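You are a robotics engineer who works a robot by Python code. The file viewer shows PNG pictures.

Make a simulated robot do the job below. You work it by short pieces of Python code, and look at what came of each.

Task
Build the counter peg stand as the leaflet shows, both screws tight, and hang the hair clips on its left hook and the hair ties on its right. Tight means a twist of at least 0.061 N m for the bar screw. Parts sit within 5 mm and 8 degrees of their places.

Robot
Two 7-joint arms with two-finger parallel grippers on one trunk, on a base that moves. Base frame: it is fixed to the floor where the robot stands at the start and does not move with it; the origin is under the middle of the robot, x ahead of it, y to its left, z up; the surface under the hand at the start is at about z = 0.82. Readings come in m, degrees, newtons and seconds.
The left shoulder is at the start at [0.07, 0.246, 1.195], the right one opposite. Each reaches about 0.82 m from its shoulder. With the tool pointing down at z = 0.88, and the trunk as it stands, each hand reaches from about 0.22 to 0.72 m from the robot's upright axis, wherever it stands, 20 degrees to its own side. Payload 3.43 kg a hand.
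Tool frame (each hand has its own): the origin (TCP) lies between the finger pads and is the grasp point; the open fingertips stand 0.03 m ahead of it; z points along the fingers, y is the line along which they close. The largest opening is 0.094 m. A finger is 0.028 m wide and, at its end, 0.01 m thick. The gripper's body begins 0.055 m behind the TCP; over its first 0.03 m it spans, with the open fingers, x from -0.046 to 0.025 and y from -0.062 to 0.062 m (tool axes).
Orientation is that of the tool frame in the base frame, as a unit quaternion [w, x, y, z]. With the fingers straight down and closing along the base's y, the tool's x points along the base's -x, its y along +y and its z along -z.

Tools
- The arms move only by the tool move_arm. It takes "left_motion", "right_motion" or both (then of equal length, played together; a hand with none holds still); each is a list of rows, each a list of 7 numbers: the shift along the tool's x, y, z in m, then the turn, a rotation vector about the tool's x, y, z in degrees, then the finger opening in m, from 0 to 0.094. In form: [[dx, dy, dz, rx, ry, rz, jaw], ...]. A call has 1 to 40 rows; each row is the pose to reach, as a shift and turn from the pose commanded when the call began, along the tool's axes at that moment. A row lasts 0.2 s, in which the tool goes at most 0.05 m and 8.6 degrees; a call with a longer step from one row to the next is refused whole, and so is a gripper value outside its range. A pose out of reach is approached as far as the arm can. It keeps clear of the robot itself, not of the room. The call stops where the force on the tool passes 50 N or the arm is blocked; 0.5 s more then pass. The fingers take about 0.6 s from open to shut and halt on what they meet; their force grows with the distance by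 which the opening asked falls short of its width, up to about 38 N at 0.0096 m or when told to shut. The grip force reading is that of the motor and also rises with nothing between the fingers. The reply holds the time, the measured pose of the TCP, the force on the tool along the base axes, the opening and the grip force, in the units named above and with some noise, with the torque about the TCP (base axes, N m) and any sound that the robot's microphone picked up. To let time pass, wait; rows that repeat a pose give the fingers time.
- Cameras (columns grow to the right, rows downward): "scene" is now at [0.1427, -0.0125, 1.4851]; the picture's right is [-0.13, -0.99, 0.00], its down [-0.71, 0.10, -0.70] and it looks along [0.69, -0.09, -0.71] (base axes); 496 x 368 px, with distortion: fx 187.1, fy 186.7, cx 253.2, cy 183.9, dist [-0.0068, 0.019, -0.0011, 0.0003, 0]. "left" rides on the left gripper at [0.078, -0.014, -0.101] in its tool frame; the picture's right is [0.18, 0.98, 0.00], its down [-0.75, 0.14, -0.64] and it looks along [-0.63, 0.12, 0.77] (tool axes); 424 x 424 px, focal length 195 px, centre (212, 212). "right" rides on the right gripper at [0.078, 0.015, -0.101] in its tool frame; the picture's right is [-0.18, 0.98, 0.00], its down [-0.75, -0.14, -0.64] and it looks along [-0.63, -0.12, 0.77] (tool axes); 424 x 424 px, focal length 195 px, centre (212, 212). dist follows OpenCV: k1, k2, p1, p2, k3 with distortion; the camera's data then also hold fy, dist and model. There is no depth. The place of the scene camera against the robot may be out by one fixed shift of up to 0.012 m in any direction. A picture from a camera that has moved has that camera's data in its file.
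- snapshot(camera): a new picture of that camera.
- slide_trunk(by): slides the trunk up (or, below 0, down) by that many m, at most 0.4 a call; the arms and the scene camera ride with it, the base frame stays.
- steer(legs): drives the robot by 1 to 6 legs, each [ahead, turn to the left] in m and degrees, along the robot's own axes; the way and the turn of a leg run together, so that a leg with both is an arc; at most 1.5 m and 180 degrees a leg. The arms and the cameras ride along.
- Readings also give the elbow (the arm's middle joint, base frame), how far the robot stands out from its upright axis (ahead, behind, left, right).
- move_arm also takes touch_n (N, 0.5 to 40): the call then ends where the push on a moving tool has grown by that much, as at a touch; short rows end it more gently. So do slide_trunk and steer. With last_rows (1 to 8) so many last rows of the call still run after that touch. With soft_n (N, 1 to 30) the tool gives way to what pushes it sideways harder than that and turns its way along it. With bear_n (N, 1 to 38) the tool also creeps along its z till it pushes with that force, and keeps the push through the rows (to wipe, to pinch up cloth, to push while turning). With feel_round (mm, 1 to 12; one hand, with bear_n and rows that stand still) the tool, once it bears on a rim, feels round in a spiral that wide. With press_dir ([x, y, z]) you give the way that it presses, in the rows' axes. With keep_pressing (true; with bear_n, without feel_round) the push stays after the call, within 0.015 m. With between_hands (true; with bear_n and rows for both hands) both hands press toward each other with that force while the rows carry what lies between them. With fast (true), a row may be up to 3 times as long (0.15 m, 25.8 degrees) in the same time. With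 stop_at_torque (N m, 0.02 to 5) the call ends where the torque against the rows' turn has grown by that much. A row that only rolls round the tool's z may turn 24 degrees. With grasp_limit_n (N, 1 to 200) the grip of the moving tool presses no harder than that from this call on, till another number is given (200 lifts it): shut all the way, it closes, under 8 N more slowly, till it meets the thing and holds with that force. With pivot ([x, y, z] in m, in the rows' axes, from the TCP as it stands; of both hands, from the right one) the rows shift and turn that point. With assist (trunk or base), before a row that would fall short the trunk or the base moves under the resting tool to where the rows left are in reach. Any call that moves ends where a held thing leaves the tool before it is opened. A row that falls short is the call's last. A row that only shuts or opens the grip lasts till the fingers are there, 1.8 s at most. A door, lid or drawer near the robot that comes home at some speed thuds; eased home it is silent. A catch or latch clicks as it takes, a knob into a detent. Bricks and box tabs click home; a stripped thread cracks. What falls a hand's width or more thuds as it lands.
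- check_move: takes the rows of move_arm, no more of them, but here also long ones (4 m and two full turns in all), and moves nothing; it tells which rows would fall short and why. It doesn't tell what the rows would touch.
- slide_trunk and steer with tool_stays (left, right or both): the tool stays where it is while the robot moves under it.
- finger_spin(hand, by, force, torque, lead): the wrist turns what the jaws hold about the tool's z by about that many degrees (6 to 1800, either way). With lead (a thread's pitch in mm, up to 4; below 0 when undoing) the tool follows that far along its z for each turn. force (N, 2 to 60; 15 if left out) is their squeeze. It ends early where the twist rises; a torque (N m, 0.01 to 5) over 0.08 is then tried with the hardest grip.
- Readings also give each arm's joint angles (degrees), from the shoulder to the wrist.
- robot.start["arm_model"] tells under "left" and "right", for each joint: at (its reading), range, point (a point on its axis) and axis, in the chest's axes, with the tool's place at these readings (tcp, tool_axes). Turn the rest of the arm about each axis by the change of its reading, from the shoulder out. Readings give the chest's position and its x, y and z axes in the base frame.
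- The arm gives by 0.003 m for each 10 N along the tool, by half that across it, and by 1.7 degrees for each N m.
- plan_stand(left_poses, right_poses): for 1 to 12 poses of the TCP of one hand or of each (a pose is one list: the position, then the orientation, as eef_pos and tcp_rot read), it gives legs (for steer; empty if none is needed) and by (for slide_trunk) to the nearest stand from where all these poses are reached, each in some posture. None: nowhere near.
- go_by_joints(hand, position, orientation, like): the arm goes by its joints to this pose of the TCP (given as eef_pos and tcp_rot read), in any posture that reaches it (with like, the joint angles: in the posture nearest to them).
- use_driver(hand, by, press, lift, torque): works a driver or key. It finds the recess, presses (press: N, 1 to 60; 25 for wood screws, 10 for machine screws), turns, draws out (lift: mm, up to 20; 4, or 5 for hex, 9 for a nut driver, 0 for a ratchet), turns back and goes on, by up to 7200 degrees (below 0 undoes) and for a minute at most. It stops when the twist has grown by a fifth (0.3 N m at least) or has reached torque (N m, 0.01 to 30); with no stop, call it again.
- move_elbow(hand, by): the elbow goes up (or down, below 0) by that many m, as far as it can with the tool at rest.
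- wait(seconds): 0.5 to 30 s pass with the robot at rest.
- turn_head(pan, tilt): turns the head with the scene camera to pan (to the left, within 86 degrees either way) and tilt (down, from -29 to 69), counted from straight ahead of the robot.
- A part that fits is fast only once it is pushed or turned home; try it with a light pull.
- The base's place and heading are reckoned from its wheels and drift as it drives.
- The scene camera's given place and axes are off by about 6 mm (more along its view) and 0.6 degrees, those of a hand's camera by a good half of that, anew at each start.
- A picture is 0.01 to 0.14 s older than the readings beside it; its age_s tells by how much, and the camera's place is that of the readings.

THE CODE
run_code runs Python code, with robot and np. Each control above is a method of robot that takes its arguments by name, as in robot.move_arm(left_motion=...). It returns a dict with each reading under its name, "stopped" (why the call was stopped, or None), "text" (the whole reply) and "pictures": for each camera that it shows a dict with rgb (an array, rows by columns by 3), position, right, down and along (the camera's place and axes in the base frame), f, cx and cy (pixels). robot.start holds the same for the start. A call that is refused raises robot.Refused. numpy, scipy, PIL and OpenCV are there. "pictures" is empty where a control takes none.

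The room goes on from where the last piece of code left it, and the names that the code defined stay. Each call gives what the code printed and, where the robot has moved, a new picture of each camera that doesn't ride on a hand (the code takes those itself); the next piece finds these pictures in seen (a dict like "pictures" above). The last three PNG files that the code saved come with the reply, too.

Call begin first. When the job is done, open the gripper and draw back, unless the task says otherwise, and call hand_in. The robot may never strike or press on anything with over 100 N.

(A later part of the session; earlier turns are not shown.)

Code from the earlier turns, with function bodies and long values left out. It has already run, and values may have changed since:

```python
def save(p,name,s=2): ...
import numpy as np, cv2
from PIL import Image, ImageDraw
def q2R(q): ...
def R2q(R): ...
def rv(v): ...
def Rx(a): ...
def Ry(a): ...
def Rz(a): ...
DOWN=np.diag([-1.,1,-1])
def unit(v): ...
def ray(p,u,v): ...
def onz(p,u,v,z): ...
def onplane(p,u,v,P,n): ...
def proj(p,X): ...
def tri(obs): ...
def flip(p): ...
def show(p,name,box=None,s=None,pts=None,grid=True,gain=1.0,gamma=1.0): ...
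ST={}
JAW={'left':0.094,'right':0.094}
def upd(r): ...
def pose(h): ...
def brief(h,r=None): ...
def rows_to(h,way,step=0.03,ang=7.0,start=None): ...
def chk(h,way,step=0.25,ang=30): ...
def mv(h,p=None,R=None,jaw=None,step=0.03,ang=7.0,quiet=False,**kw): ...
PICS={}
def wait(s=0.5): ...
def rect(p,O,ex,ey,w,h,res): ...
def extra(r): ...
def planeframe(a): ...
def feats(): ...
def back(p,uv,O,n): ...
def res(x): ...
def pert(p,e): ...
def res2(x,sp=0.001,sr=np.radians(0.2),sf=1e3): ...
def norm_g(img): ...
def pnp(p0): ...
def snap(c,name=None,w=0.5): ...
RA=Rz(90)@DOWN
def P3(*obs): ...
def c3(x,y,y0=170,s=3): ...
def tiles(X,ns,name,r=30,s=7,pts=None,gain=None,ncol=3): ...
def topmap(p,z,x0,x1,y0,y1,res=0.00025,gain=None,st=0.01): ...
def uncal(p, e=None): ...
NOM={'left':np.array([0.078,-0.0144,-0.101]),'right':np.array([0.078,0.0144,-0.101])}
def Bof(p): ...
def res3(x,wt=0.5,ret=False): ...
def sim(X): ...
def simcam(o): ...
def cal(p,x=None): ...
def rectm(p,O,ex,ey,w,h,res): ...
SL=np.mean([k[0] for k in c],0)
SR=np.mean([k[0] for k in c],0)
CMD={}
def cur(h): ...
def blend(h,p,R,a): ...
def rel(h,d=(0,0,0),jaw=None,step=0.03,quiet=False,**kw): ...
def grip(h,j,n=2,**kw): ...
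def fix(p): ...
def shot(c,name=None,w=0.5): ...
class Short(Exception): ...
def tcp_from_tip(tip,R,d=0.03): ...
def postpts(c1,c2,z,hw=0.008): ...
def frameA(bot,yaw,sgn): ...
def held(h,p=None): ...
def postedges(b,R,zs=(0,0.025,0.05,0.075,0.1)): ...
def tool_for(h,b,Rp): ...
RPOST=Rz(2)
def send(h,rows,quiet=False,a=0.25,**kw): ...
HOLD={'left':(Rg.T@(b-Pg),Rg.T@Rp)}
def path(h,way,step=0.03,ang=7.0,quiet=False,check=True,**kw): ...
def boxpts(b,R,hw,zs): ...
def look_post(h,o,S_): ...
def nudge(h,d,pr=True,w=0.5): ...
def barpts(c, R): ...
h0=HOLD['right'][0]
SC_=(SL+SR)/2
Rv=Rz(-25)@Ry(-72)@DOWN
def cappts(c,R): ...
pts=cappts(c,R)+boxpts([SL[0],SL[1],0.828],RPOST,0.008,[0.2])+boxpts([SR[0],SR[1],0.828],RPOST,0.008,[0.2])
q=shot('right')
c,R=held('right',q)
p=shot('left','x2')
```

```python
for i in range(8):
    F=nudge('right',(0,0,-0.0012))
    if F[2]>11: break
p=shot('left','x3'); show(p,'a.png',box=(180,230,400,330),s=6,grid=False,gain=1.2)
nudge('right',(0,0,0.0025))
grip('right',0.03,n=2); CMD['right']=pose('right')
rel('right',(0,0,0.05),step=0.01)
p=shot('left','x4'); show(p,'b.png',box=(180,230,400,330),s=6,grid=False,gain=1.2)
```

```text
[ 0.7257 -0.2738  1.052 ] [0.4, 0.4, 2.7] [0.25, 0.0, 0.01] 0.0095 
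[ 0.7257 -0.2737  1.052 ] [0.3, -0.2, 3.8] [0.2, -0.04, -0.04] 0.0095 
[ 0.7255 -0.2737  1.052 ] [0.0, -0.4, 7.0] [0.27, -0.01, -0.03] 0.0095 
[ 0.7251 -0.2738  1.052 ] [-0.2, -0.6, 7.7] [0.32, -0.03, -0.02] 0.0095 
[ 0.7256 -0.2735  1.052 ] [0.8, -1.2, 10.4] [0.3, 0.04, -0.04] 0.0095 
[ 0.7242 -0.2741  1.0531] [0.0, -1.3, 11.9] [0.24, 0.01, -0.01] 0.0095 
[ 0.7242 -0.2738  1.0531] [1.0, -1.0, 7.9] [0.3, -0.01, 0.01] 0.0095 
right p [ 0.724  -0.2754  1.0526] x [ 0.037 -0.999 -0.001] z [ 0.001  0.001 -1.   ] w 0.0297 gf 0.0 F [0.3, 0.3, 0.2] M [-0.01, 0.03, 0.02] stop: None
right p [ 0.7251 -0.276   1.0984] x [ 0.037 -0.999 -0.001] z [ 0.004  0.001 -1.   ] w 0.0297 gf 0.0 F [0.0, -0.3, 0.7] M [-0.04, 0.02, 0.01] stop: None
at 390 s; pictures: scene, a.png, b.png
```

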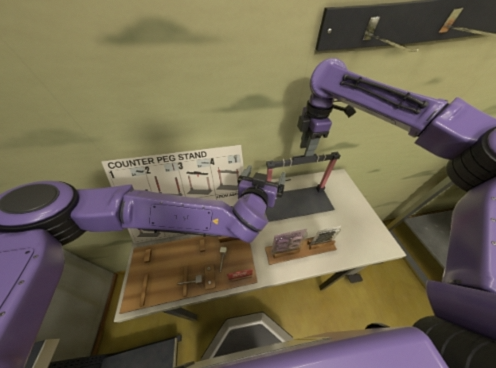

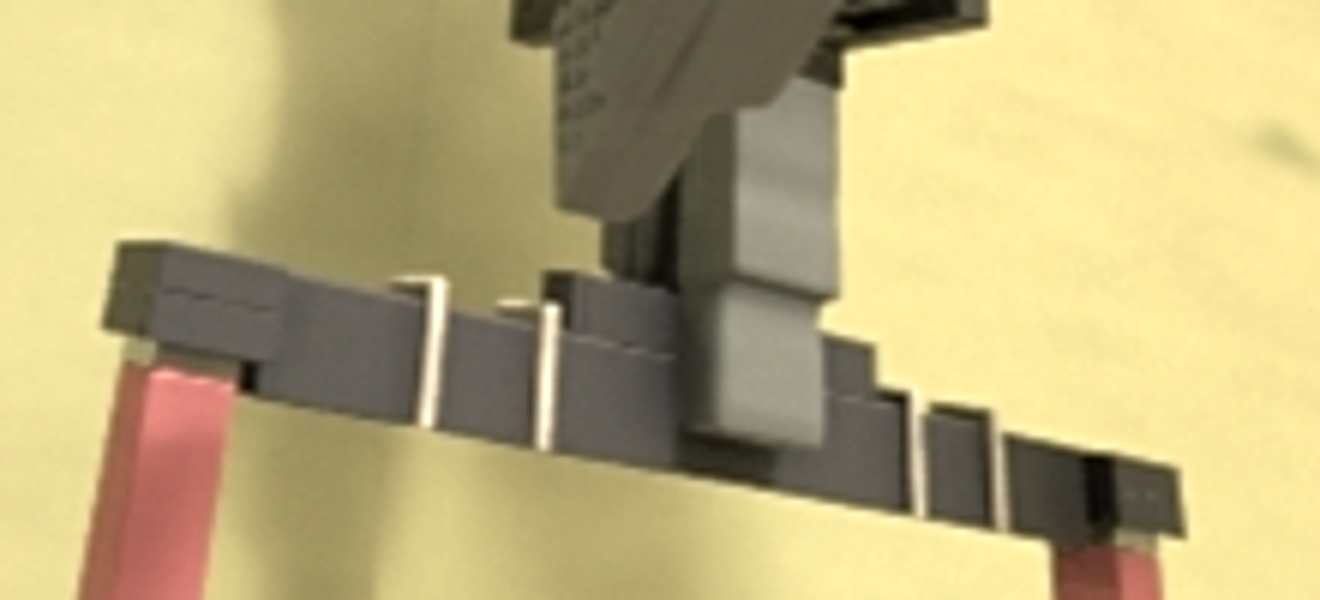

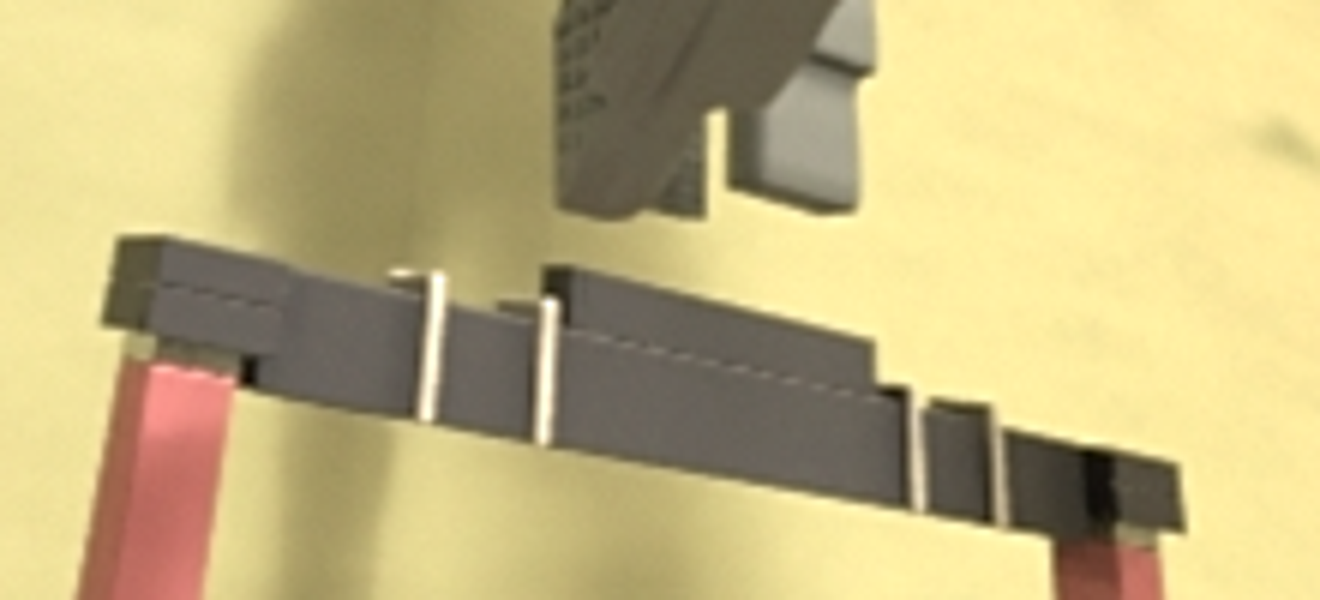

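```python
path('left',[((0.60,-0.02,1.075),Rv),((0.58,0.15,1.08),Rz(-25)@Ry(-40)@DOWN),((0.53,0.40,1.10),Rz(-30)@DOWN)])
mv('right',(0.70,-0.275,1.115),Ry(-15)@DOWN,jaw=0.06); shot('right','y2')
mv('right',(0.735,-0.385,1.10),Ry(-15)@DOWN); shot('right','y1')
print(ST['right_elbow'])
mv('right',(0.70,-0.275,1.115),Ry(-15)@DOWN)
mv('right',(0.74,-0.165,1.10),DOWN); shot('right','y3')
HLp=np.array([0.7201,-0.1548,1.036]); HRp=np.array([0.7288,-0.3952,1.036])
tiles(HLp,['y2','y3'],'a.png',r=22,s=12,pts=[HLp],gain=2)
tiles(HRp,['y2','y1'],'b.png',r=22,s=12,pts=[HRp],gain=2)
```

```text
left p [0.529  0.4002 1.1008] x [-0.868  0.497  0.001] z [-0.002 -0.001 -1.   ] w 0.0938 gf 0.0 F [0.3, -0.2, -1.0] M [0.02, -0.02, 0.0] stop: None
right p [ 0.698  -0.2734  1.1145] x [-0.966 -0.003 -0.258] z [ 0.258 -0.006 -0.966] w 0.0595 gf 0.0 F [0.4, 0.4, 0.3] M [0.03, 0.0, -0.01] stop: None
right p [ 0.7346 -0.3846  1.0984] x [-0.966 -0.003 -0.258] z [ 0.258 -0.004 -0.966] w 0.0595 gf 0.1 F [-0.7, -0.8, 0.4] M [0.0, 0.01, 0.03] stop: None
[0.3634, -0.4775, 1.2836]
right p [ 0.6995 -0.2748  1.115 ] x [-0.966 -0.003 -0.26 ] z [ 0.26  -0.008 -0.966] w 0.0595 gf 0.1 F [1.0, 0.2, -0.5] M [-0.02, 0.02, 0.03] stop: None
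right p [ 0.7383 -0.1632  1.101 ] x [-1.     0.002  0.004] z [-0.004  0.002 -1.   ] w 0.0595 gf 0.1 F [0.4, -0.3, -1.4] M [0.03, -0.03, 0.0] stop: None
at 404 s; pictures: scene, a.png, b.png
```

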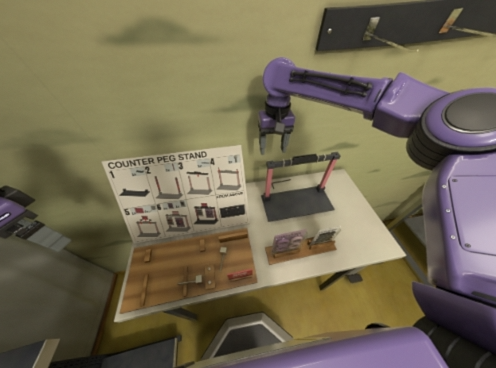

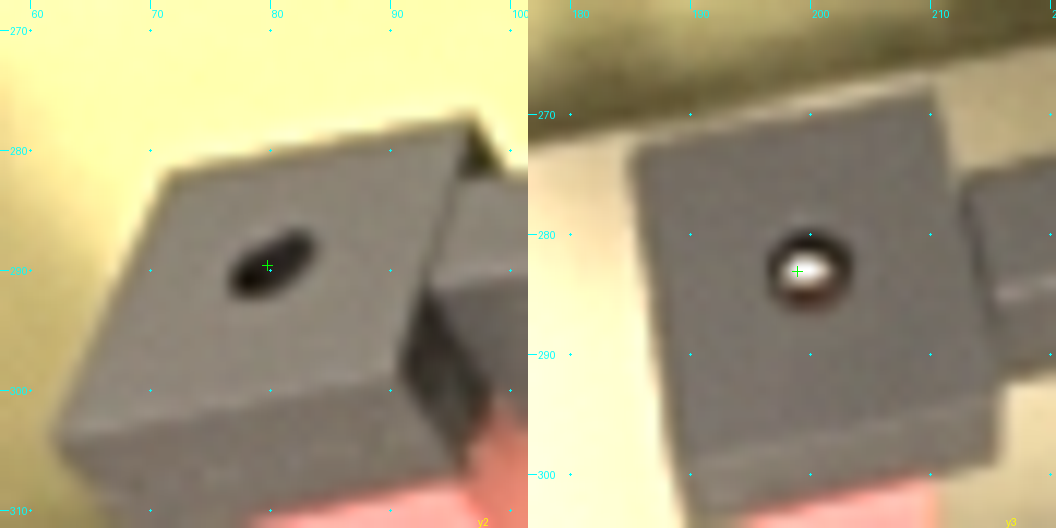

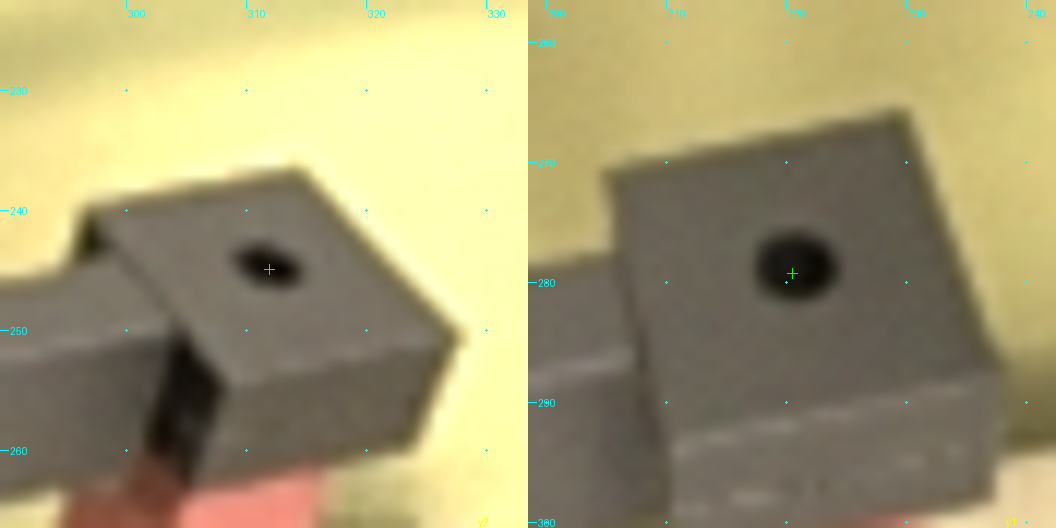

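```python
print(P3(('y2',80.2,289.4),('y3',200,283)),P3(('y2',311.8,244.7),('y1',220.8,278.6)))
s_far=P3(('a1',159.7,354),('a2',132.7,395),('m1',120,329),('d1',280,348.5)); s_near=P3(('a1',121,345),('m1',74,340),('d1',282.5,399))
print(s_far,s_near)
path('right',[((0.66,-0.14,1.13),DOWN),((0.56,0.0,1.08),DOWN),((0.50,0.085,0.92),DOWN)])
p=shot('right','z1')
Rq=Rz(100)@Ry(-35)@DOWN
mv('right',(0.47,0.05,0.95),Rz(90)@Ry(-10)@DOWN)
p=shot('right','z2')
tiles(s_far[0],['z1','z2','a2'],'a.png',r=20,s=10,pts=[s_far[0]])
tiles(s_near[0],['z1','z2','a1'],'b.png',r=20,s=10,pts=[s_near[0]])
show(p,'c.png',box=(60,170,400,424),s=3,gain=1.5)
```

```text
(array([ 0.7197, -0.1557,  1.0368]), [0.06, 0.06]) (array([ 0.7297, -0.3957,  1.0355]), [0.08, 0.08])
(array([0.4716, 0.0858, 0.8453]), [0.77, 0.53, 0.56, 1.03]) (array([0.4311, 0.0845, 0.8448]), [1.05, 0.77, 1.07])
right p [0.5025 0.0862 0.9214] x [-1.     0.002  0.004] z [-0.004  0.    -1.   ] w 0.0595 gf 0.1 F [0.0, 0.2, -0.1] M [0.0, 0.01, 0.0] stop: None
right p [0.4696 0.0501 0.9506] x [ 0.002 -0.986 -0.169] z [ 0.003  0.169 -0.986] w 0.0595 gf 0.1 F [-0.4, -0.2, 0.1] M [0.02, 0.0, 0.03] stop: None
at 412 s; pictures: scene, a.png, b.png, c.png
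```

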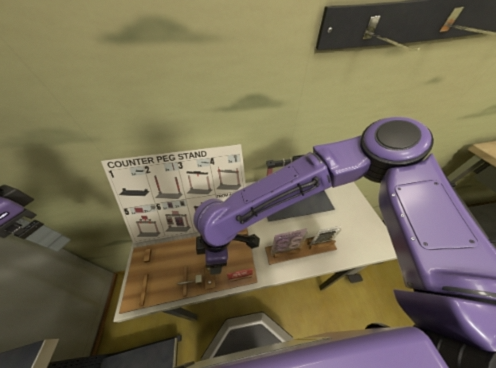

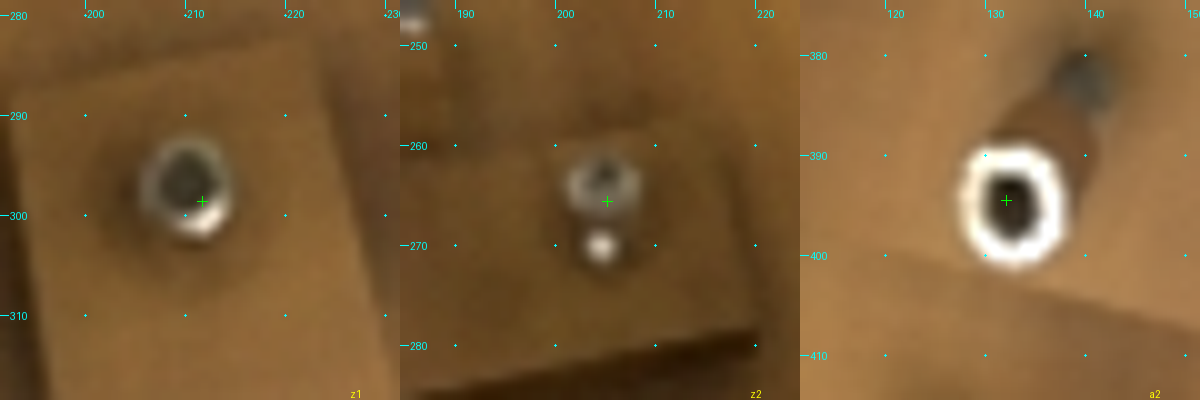

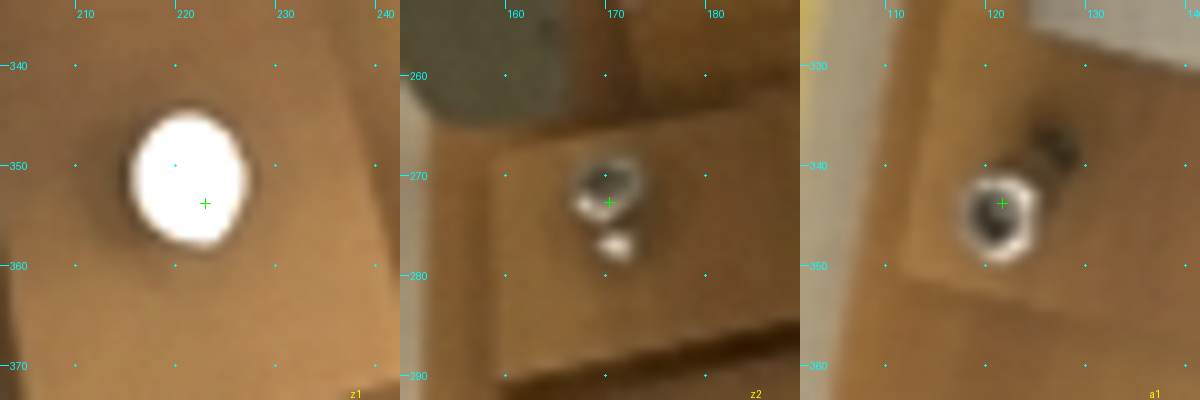

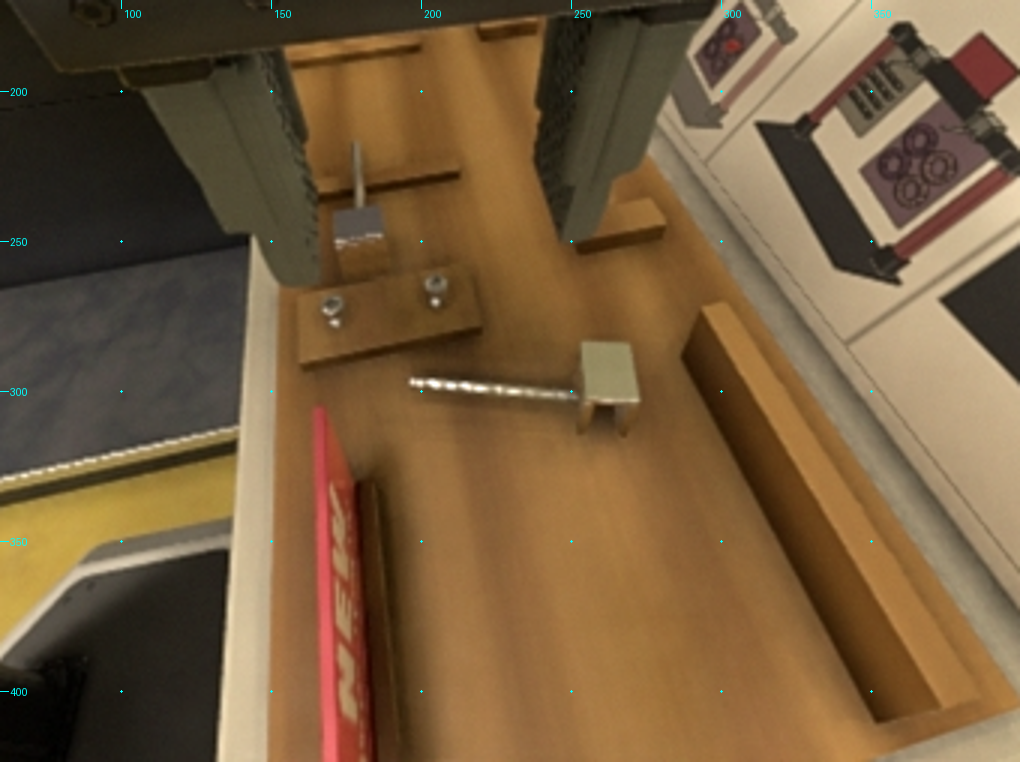

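```python
print(P3(('a1',159.7,354),('a2',132.7,395),('z1',210.2,296.7),('z2',205,263.7),('m1',120,328.5)))
print(P3(('a1',121.3,345),('z1',221.3,351.3),('z2',170.3,271),('m1',74.3,339.5)))
print('holder',P3(('z2',220,278),('a2',152,406),('a1',175.7,365)))
Rq=Rz(125)@Ry(-50)@DOWN
r=chk('right',[((0.52,0.07,0.95),Rz(100)@Ry(-20)@DOWN),((0.475,0.085,0.905),Rz(100)@Ry(-45)@DOWN)])
```

```text
(array([0.4723, 0.0867, 0.8472]), [0.67, 0.57, 0.63, 0.86, 0.9])
(array([0.4322, 0.0849, 0.8469]), [0.42, 0.77, 0.99, 1.14])
holder (array([0.4862, 0.0728, 0.8354]), [0.24, 1.09, 0.86])
every row is in reach
at 412 s; pictures: scene
```

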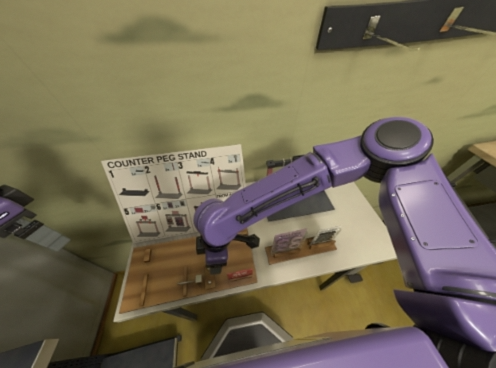

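```python
sF=np.array([0.4724,0.0868,0.8472]); sN=np.array([0.4322,0.0850,0.8469])
mv('right',(sF[0],sF[1]+0.005,0.93),DOWN,jaw=0.0)
mv('right',(sF[0],sF[1]+0.005,0.884),DOWN,step=0.01)
z0=cur('right')[0][2]
mv('right',(sF[0],sF[1]+0.005,0.872),DOWN,step=0.0005,touch_n=2.5)
p=shot('right'); print(p['tcpf'][0],ST['right_contact_force'])
rel('right',(0,0,0.006),step=0.003)
mv('right',(sF[0],sF[1],0.882),DOWN,jaw=0.018); grip('right',0.018)
p=shot('right','z3'); print(p['tcpf'][0])
show(p,'a.png',box=(170,220,250,290),s=12,gain=1.6,pts=[sF])
```

```text
right p [0.4728 0.0918 0.9303] x [-1.     0.002 -0.002] z [ 0.002  0.004 -1.   ] w 0.0 gf 29.7 F [0.1, -0.2, 0.7] M [0.01, -0.03, -0.02] stop: None
right p [0.4731 0.0915 0.8846] x [-1.     0.002 -0.   ] z [-0.    -0.002 -1.   ] w 0.0 gf 29.5 F [-0.5, -0.2, -0.6] M [0.0, -0.03, 0.0] stop: None
right p [0.4736 0.0925 0.8768] x [-1.     0.002  0.   ] z [ 0.  0. -1.] w 0.0 gf 29.4 F [-0.4, 0.2, 0.4] M [-0.02, 0.01, 0.01] stop: stopped in row 17 (right hand): the force on the tool changed by as much as was asked; the commanded pose now lies on the row's line, as far along as the tool got
  >> stopped in row 17 (right hand): the force on the tool changed by as much as was asked; the commanded pose now lies on the row's line, as far along as the tool got
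[0.4733 0.0923 0.8775] [0.0, -0.6, 0.4]
right p [0.4727 0.0932 0.8831] x [-1.     0.002 -0.   ] z [-0.    -0.002 -1.   ] w 0.0 gf 29.9 F [-0.3, -0.9, 0.0] M [-0.02, -0.01, -0.01] stop: None
right p [0.4712 0.0874 0.8821] x [-1.     0.002 -0.   ] z [-0.    -0.002 -1.   ] w 0.0179 gf 0.0 F [0.0, -0.6, 0.2] M [0.0, -0.03, 0.02] stop: None
right p [0.4712 0.0873 0.8822] x [-1.     0.002 -0.   ] z [-0.    -0.002 -1.   ] w 0.0179 gf 0.0 F [0.4, -0.1, -0.9] M [0.01, -0.04, 0.02] stop: None
[0.4712 0.0866 0.8824]
at 424 s; pictures: scene, a.png
```

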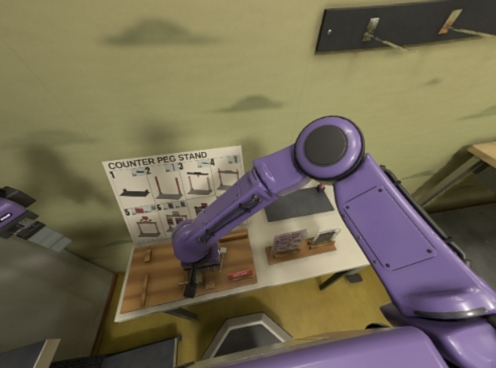

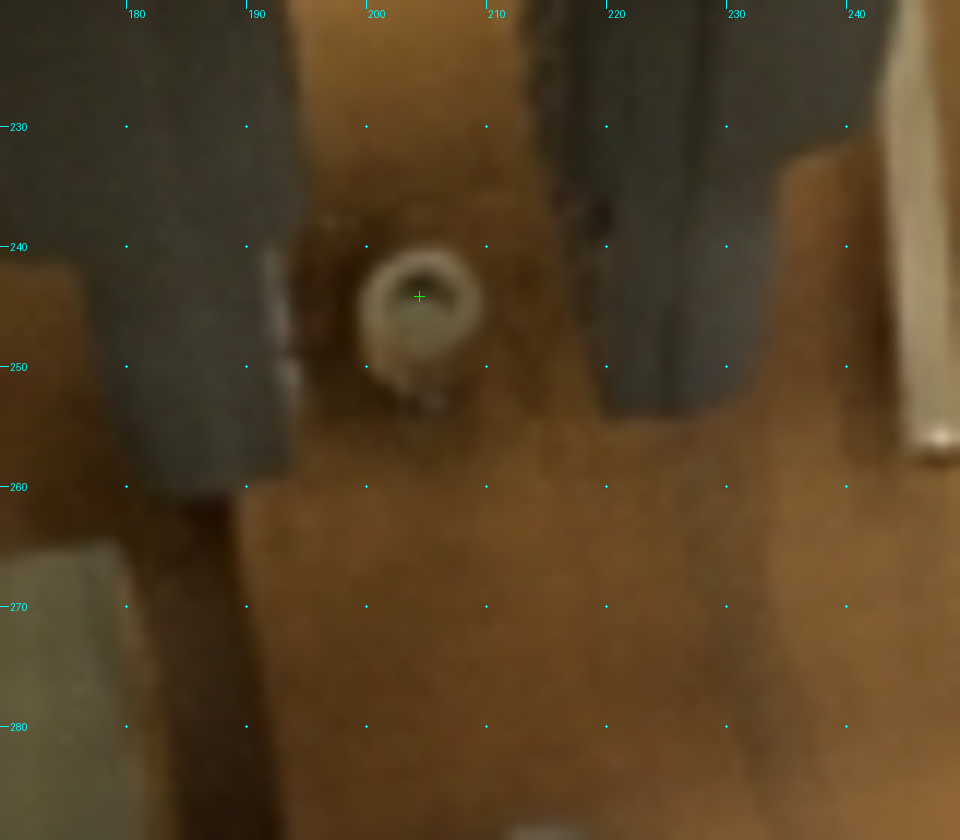

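```python
def intool(p,u,v,zt):
    P,R=p['tcpf']; return R.T@(onplane(p,u,v,P+R[:,2]*zt,R[:,2])-P)
e=intool(p,204.6,244.9,0.8822-0.8472); print(e)
P,R=cur('right'); d=R@[e[0],e[1],0]
nudge('right',d+[0,0,-0.006]); nudge('right',[0,0,-0.006])
p0=shot('right','z4'); print(p0['tcpf'][0])
grip('right',0.0,n=1)
p1=shot('right','z5'); brief('right')
P,R=p1['tcpf']
tiles(P+R[:,2]*0.025,[p0,p1],'a.png',r=25,s=12,gain=2.2,pts=[P+R[:,2]*0.023])
```

```text
[-0.0004  0.0003  0.035 ]
[0.4732 0.0872 0.8772] [-0.6, 0.4, 0.0] [-0.02, 0.0, -0.01] 0.0179 
[0.4722 0.0878 0.8707] [0.0, -0.3, -0.5] [-0.01, 0.03, 0.0] 0.0179 
[0.4722 0.0875 0.8713]
right p [0.4724 0.0879 0.8707] x [-1.     0.002 -0.   ] z [-0.    -0.002 -1.   ] w 0.0073 gf 38.5 F [0.6, 0.1, -0.1] M [0.01, -0.01, 0.01] stop: None
right p [0.4724 0.0879 0.8707] x [-1.     0.002 -0.   ] z [-0.    -0.002 -1.   ] w 0.0073 gf 38.1 F [0.4, -0.5, 1.0] M [0.01, 0.02, -0.01] stop: None
at 428 s; pictures: scene, a.png
```

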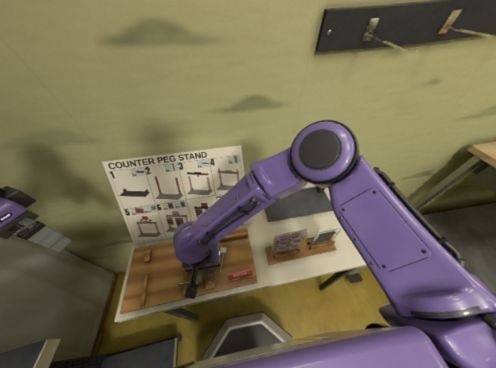

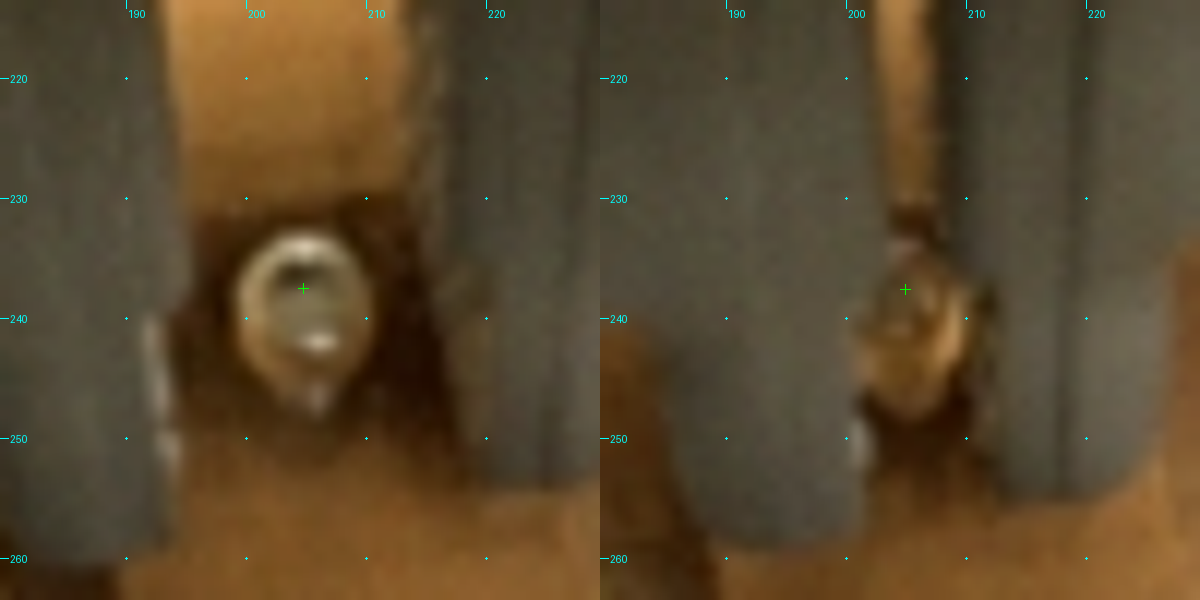

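```python
rel('right',(0,0,0.025),step=0.003)
p=shot('right','z6')
mv('right',(0.49,0.06,0.97),DOWN,step=0.01)
mv('right',(0.53,0.0,1.06),DOWN,step=0.012)
Rv2=Rz(-90)@Ry(-72)@DOWN
path('left',[((0.55,0.22,1.06),Rz(-70)@Ry(-45)@DOWN),((0.53,0.14,1.04),Rv2),((0.525,0.075,1.035),Rv2)])
def side_screw(name):
    q=shot('right'); p=shot('left',name); P,R=q['tcpf']
    n=np.array(p['position'])-P; n=n-R[:,2]*(n@R[:,2]); n=unit(n); ex_=np.cross(R[:,2],n)
    a=rect(p,P+R[:,2]*0.010-ex_*0.02,ex_,R[:,2],0.04,0.045,0.0001)
    im=Image.fromarray(a); d=ImageDraw.Draw(im)
    for z in range(15,55,5):
        d.text((2,(z-10)*10-5),str(z),fill=(0,255,255))
        for x in range(-15,20,5): d.ellipse([200+x*10-1,(z-10)*10-1,200+x*10+1,(z-10)*10+1],fill=(255,0,0) if x==0 else (0,255,255))
    print(name,'picture right in tool axes',R.T@ex_)
    return np.array(im)
A=[side_screw('sc0')]
for a in(60,-60):
    mv('right',(0.53,0.0,1.06),Rz(a)@DOWN,quiet=True); A.append(side_screw('sc%d'%a))
mv('right',(0.53,0.0,1.06),DOWN)
Image.fromarray(np.hstack(A)).save('a.png')
```

```text
right p [0.4714 0.0866 0.8967] x [-1.     0.002 -0.   ] z [-0.    -0.002 -1.   ] w 0.0073 gf 37.8 F [-0.4, -0.7, -0.3] M [0.02, 0.02, 0.01] stop: None
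right p [0.4886 0.0599 0.9694] x [-1.     0.002 -0.   ] z [-0.    -0.002 -1.   ] w 0.0073 gf 37.7 F [-0.1, -0.2, 0.7] M [0.0, 0.02, 0.0] stop: None
right p [ 0.5304 -0.0012  1.0602] x [-1.     0.002  0.   ] z [ 0.  0. -1.] w 0.0073 gf 37.5 F [-0.2, 0.7, 1.3] M [-0.01, -0.03, -0.01] stop: None
left p [0.5259 0.0747 1.0359] x [-0.006  0.308 -0.951] z [-0.003 -0.951 -0.308] w 0.0938 gf 0.1 F [0.5, -0.7, 0.1] M [-0.01, -0.02, -0.01] stop: None
sc0 picture right in tool axes [-0.9939  0.1105 -0.    ]
sc60 picture right in tool axes [-0.5899 -0.8075  0.    ]
sc-60 picture right in tool axes [-0.4054  0.9141 -0.    ]
right p [ 0.5301 -0.0005  1.0603] x [-1.     0.002  0.002] z [-0.002 -0.002 -1.   ] w 0.0073 gf 38.2 F [-0.3, -0.1, 0.4] M [0.01, -0.04, 0.0] stop: None
at 451 s; pictures: scene, a.png
```

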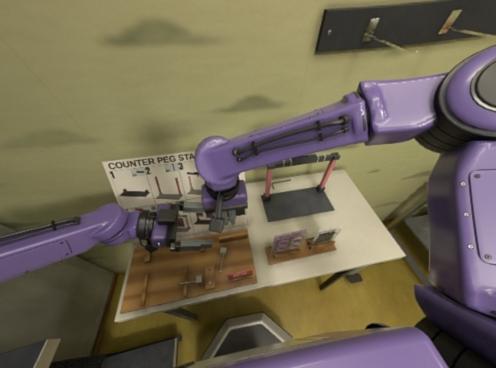

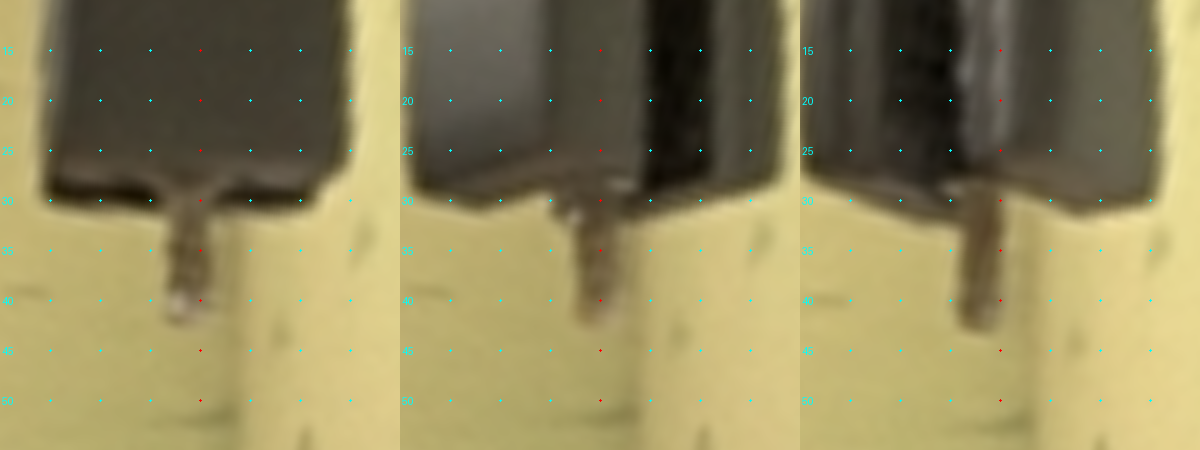

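```python
path('left',[((0.53,0.16,1.05),Rv2),((0.56,0.25,1.08),Rz(-60)@Ry(-35)@DOWN),((0.54,0.36,1.10),DOWN)])
grip('left',0.01)
print(ST['left_joint angles'])
for by in (100,400):
    t0=ST['time']
    try:
        r=upd(robot.finger_spin(hand='left',by=by,lead=0.8)); print(by,ST['time']-t0,extra(r),ST['left_joint angles']); brief('left')
    except robot.Refused as e_: print('refused',e_)
CMD['left']=pose('left'); JAW['left']=ST['left_width']
```

```text
left p [0.5413 0.3597 1.0993] x [-1.    -0.002 -0.002] z [ 0.002  0.    -1.   ] w 0.0938 gf 0.0 F [-1.1, 0.2, -0.2] M [0.02, 0.04, -0.01] stop: None
left p [0.5415 0.3608 1.0997] x [-1.  0.  0.] z [ 0.  0. -1.] w 0.0101 gf 0.1 F [0.4, 0.3, 1.4] M [0.01, -0.01, -0.02] stop: None
[131.7, 84.0, 62.1, 120.7, -36.3, -124.0, 79.8]
100 1.6999999999999886 fingers rolled: 0.0 | strokes: 0 | stopped: the jaws are shut, and hold nothing [131.8, 84.1, 62.0, 120.8, -36.2, -124.0, 79.9]
left p [0.5411 0.3604 1.1   ] x [-1.    -0.002 -0.   ] z [ 0.  0. -1.] w 0.0 gf 24.0 F [0.3, -0.7, 0.6] M [-0.04, 0.01, -0.01] stop: the jaws are shut, and hold nothing
400 1.7000000000000455 fingers rolled: 0.0 | strokes: 0 | stopped: the jaws are shut, and hold nothing [131.8, 84.1, 62.0, 120.8, -36.2, -124.0, 79.9]
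left p [0.5411 0.3604 1.1   ] x [-1.    -0.002 -0.   ] z [ 0.  0. -1.] w 0.0 gf 23.4 F [-0.2, 0.0, -0.5] M [-0.01, 0.0, 0.04] stop: the jaws are shut, and hold nothing
at 460 s; pictures: scene
```

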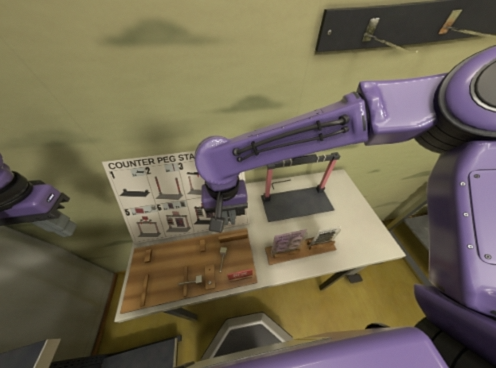

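```python
HLp=np.array([0.7200,-0.1555,1.036]); HRp=np.array([0.7293,-0.3955,1.036]); TIP=0.0425
grip('left',0.094,n=1)
path('right',[((0.58,-0.10,1.12),DOWN),((HLp[0],HLp[1],1.10),DOWN),((HLp[0],HLp[1],1.036+TIP+0.004),DOWN)],step=0.012)
print(ST['right_joint angles'],ST['right_elbow'])
Rv3=Rz(-50)@Ry(-62)@DOWN
tl=np.array([0.645,-0.075,1.062])
r=chk('left',[((0.58,0.15,1.08),Rz(-40)@Ry(-40)@DOWN),((0.60,-0.01,1.065),Rv3),(tl,Rv3)],step=0.1)
print('left tips',[ (tl+Rv3@[0,s*0.06,0.03]) for s in(1,-1)],'body top',tl+Rv3@[-0.046,0,-0.055], 'cam',tl+Rv3@NOM['left'])
```

```text
left p [0.5414 0.3607 1.0997] x [-1.    -0.002 -0.   ] z [ 0.  0. -1.] w 0.0939 gf 0.1 F [0.7, 0.6, -0.3] M [0.01, 0.03, 0.02] stop: None
right p [ 0.7205 -0.1555  1.0818] x [-1.     0.     0.002] z [-0.002  0.    -1.   ] w 0.0073 gf 38.3 F [-0.4, 0.5, -0.2] M [0.01, -0.02, 0.04] stop: None
[118.6, 26.7, 58.4, 77.4, -32.0, -95.7, 69.9] [0.4519, -0.354, 1.3169]
every row is in reach
left tips [array([ 0.708 , -0.0567,  1.0479]), array([ 0.6161, -0.1339,  1.0479])] body top [ 0.6277 -0.0543  1.1284] cam [0.5531 0.0121 1.0405]
at 467 s; pictures: scene
```

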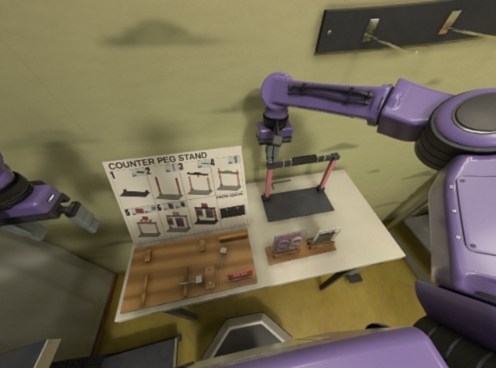

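```python
path('left',[((0.58,0.15,1.08),Rz(-40)@Ry(-40)@DOWN),((0.60,-0.01,1.07),Rv3),(tl+[0,0,0.008],Rv3)])
def look_hole(H,name='a.png',r=18):
    q=shot('right','n1'); p=shot('left','n2'); P,R=q['tcpf']; tip=P+R[:,2]*TIP; print('tip',tip)
    tiles(H+[0,0,0.004],[q,p],name,r=r,s=16,pts=[H,tip],gain=2.0)
look_hole(HLp)
```

```text
left p [ 0.6439 -0.0738  1.0691] x [-0.304  0.363 -0.881] z [ 0.566 -0.675 -0.474] w 0.0939 gf 0.0 F [0.0, -1.4, 0.4] M [-0.02, 0.02, 0.02] stop: None
tip [ 0.7195 -0.1558  1.0389]
at 472 s; pictures: scene, a.png
```

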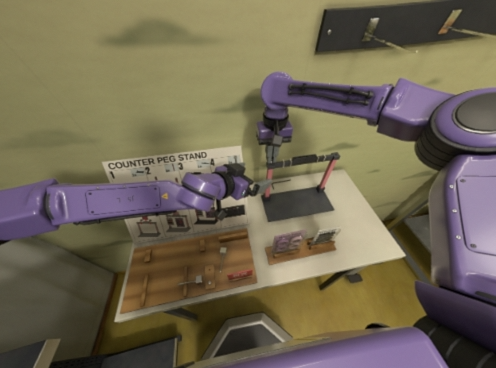

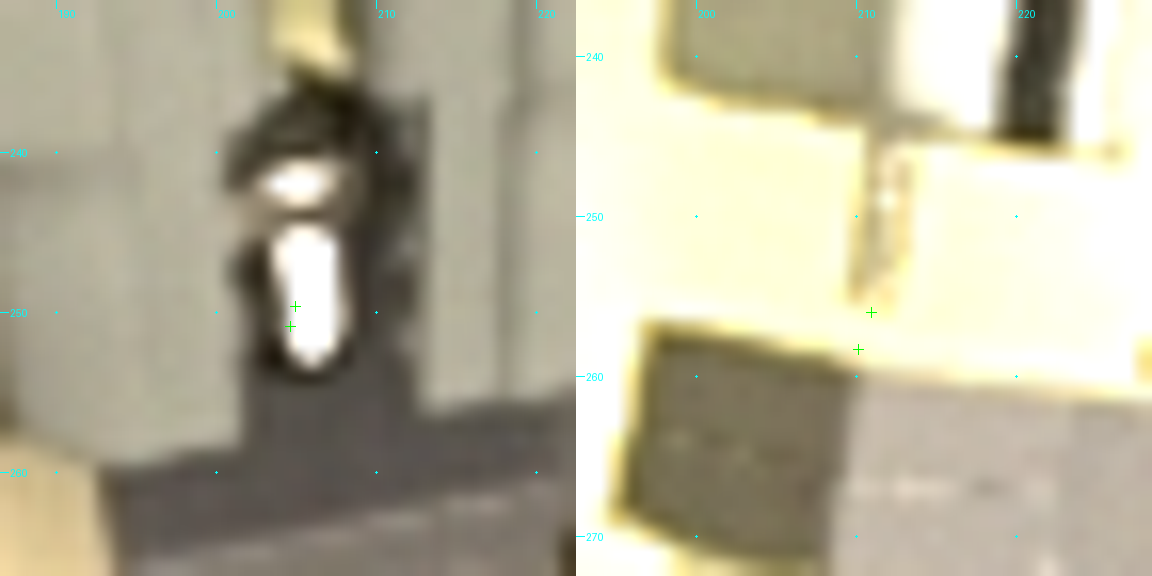

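```python
nudge('right',(0.0009,0.0006,0))
def down_touch(h,dist,step=0.0005,tn=2.5,**kw):
    R=cur(h)[1]; n=int(round(dist/step))
    return send(h,[list(R.T@[0,0,-step*i])+[0,0,0,JAW[h]] for i in range(1,n+1)],touch_n=tn,**kw)
down_touch('right',0.014)
def look_hole(H,name='a.png',r=18,g=1.0):
    q=shot('right','n1'); p=shot('left','n2'); P,R=q['tcpf']; tip=P+R[:,2]*TIP; print('tip',tip,ST['right_contact_force'])
    p=dict(p); q=dict(q); q['rgb']=np.clip(q['rgb']*2.0,0,255).astype(np.uint8)
    tiles(H+[0,0,0.004],[q,p],name,r=r,s=16,pts=[H,tip],gain=g)
look_hole(HLp)
```

```text
[ 0.7217 -0.1546  1.0813] [-0.4, 0.1, -0.2] [0.0, 0.01, -0.03] 0.0073 
right p [ 0.72   -0.154   1.0689] x [-1.     0.002  0.   ] z [ 0.  0. -1.] w 0.0073 gf 38.0 F [-0.2, -0.8, -0.1] M [0.04, -0.02, 0.03] stop: None
tip [ 0.7208 -0.1544  1.0257] [1.0, -0.6, 0.2]
at 480 s; pictures: scene, a.png
```

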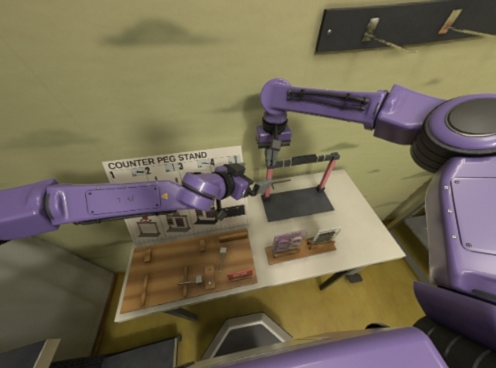

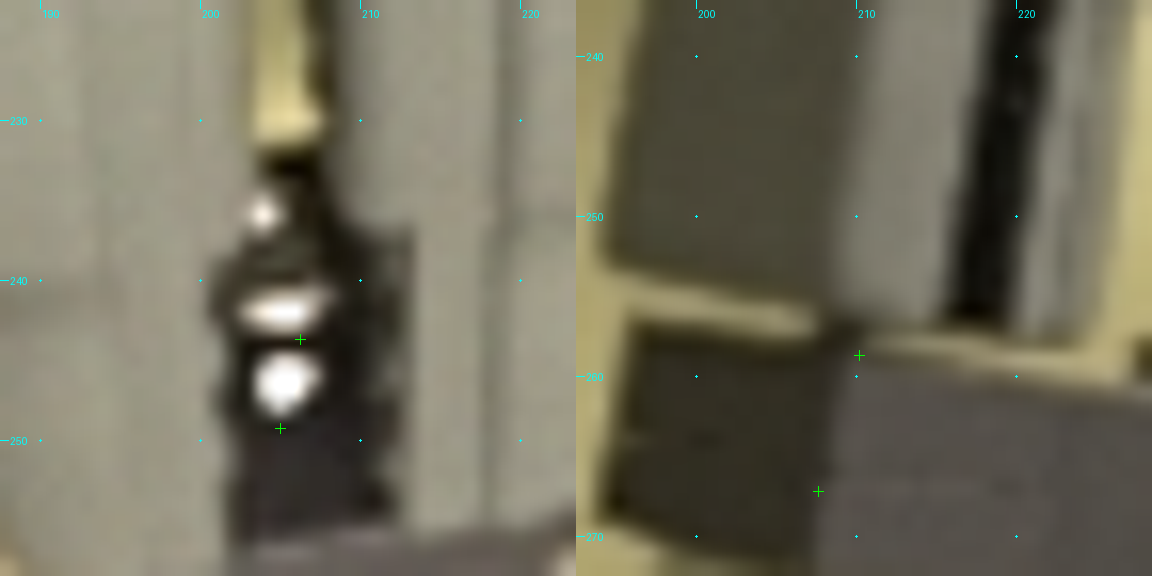

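```python
grip('right',0.018,n=2)
nudge('right',(0,0,0.012))
look_hole(HLp)
```

```text
right p [ 0.72   -0.1545  1.069 ] x [-1.     0.002  0.002] z [-0.002  0.    -1.   ] w 0.0183 gf 0.1 F [-0.5, 0.6, 0.0] M [0.02, -0.01, 0.0] stop: None
[ 0.7209 -0.1551  1.0811] [0.7, 0.3, 0.7] [0.04, 0.01, 0.01] 0.0183 
tip [ 0.7208 -0.1546  1.0379] [-0.9, 0.1, -0.1]
at 483 s; pictures: scene, a.png
```

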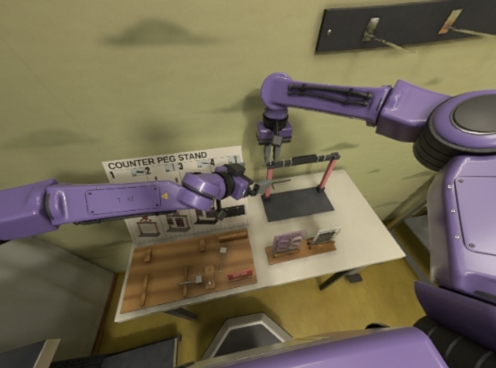

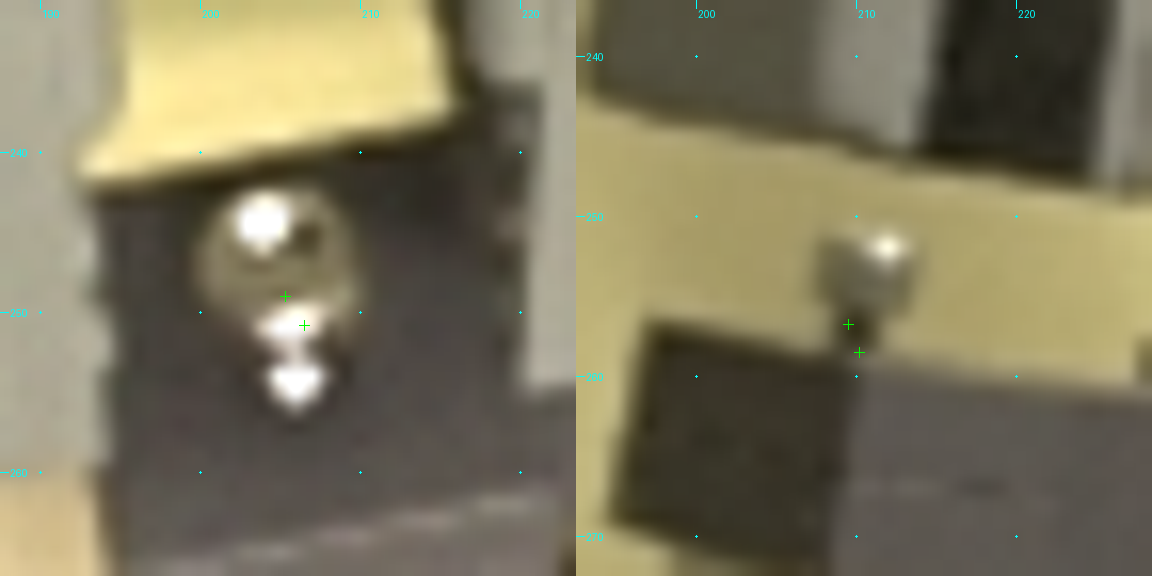

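```python
q=PICS['n1']; e=intool(q,204.6,246.2,q['tcpf'][0][2]-1.045); print(e)
tl2=np.array([0.575,-0.01,1.04]); Rv4=Rz(-45)@Ry(-72)@DOWN
mv('left',tl2,Rv4)
P,R=cur('right')
nudge('right',R@[e[0],e[1],0]+[0,0,-0.005]); nudge('right',[0,0,(1.045-0.0043+0.03)-1.0755])
print(ST['right_joint angles'])
def spin(by,**kw):
    t0=ST['time']; r=upd(robot.finger_spin(hand='right',by=by,**kw)); print('spin',by,'t',round(ST['time']-t0,1),extra(r),ST['right_joint angles']); brief('right')
    CMD['right']=pose('right'); JAW['right']=ST['right_width']; return r
spin(90,lead=0.8)
```

```text
[0.0012 0.0006 0.0354]
left p [ 0.574  -0.0104  1.039 ] x [-0.221  0.217 -0.951] z [ 0.669 -0.675 -0.31 ] w 0.0939 gf 0.0 F [0.7, -0.7, 0.1] M [-0.02, 0.0, 0.04] stop: None
[ 0.7206 -0.1541  1.0758] [0.2, -0.8, 0.0] [0.0, -0.02, 0.0] 0.0183 
[ 0.7206 -0.1557  1.0705] [0.2, 0.3, -0.1] [-0.01, 0.0, -0.03] 0.0183 
[117.3, 26.9, 58.6, 77.7, -33.4, -94.5, 69.7]
spin 90 t 6.9 fingers rolled: 90.0 | strokes: 2 [138.0, -1.0, 13.8, 77.9, 10.4, -71.8, 125.5]
right p [ 0.7206 -0.1562  1.0707] x [0.003 1.    0.003] z [ 0.     0.003 -1.   ] w 0.0147 gf 0.1 F [-0.4, -0.2, 1.1] M [-0.01, -0.04, 0.0] stop: None
at 494 s; pictures: scene
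```

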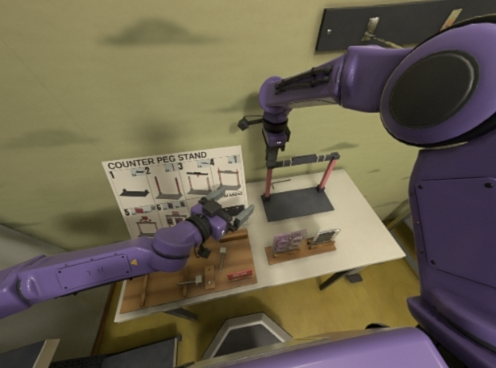

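```python
JAW['right']=0.018; grip('right',0.018,n=1)
def yaw_of(h): 
    R=cur(h)[1]; return np.degrees(np.arctan2(-R[1,0],-R[0,0]))
def roll_rows(a,j,step=20):
    n=max(1,int(np.ceil(abs(a)/step))); return [[0,0,0,0,0,a*i/n,j] for i in range(1,n+1)]
def roll_to(y,j=0.018,quiet=True):
    a=yaw_of('right')-y   # turn about tool z is clockwise from above
    return send('right',roll_rows(a,j),quiet=quiet)
roll_to(0,quiet=False); print(ST['right_joint angles'],ST['right_elbow'])
roll_to(90,quiet=False); print(ST['right_joint angles'],ST['right_elbow'])
def headview(H,name=None):
    q=shot('right'); p=shot('left'); 
    ims=[]
    for c,g in((q,1.8),(p,1.0)):
        u,v=np.round(proj(c,H+[0,0,0.004])).astype(int); show(c,'/tmp/t.bmp',box=(u-14,v-14,u+14,v+14),s=14,gain=g,pts=[H,H+[0,0,0.005]]); ims.append(np.array(Image.open('/tmp/t.bmp')))
    return np.vstack(ims),q,p
A,q,p=headview(HLp); Image.fromarray(A).save('a.png'); print(q['tcpf'][0])
```

```text
right p [ 0.7193 -0.1552  1.0698] x [0.003 1.    0.003] z [ 0.     0.003 -1.   ] w 0.0182 gf 0.0 F [-0.4, -0.7, -1.0] M [-0.01, -0.02, -0.02] stop: None
right p [ 0.7198 -0.1552  1.0698] x [-1.    -0.01   0.002] z [-0.002  0.002 -1.   ] w 0.0182 gf 0.1 F [-1.0, 0.6, -0.1] M [0.01, -0.02, -0.01] stop: None
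[131.5, 13.8, 32.7, 77.8, -13.4, -78.8, 52.0] [0.4377, -0.2975, 1.3726]
right p [ 0.7198 -0.1547  1.0697] x [ 0.    -1.    -0.003] z [ 0.006  0.003 -1.   ] w 0.0182 gf 0.1 F [-0.3, -0.6, -0.2] M [-0.04, -0.01, 0.05] stop: None
[121.3, 24.6, 52.0, 78.2, -30.0, -89.6, -24.1] [0.452, -0.3467, 1.3278]
[ 0.7205 -0.1544  1.0705]
at 499 s; pictures: scene, a.png
```

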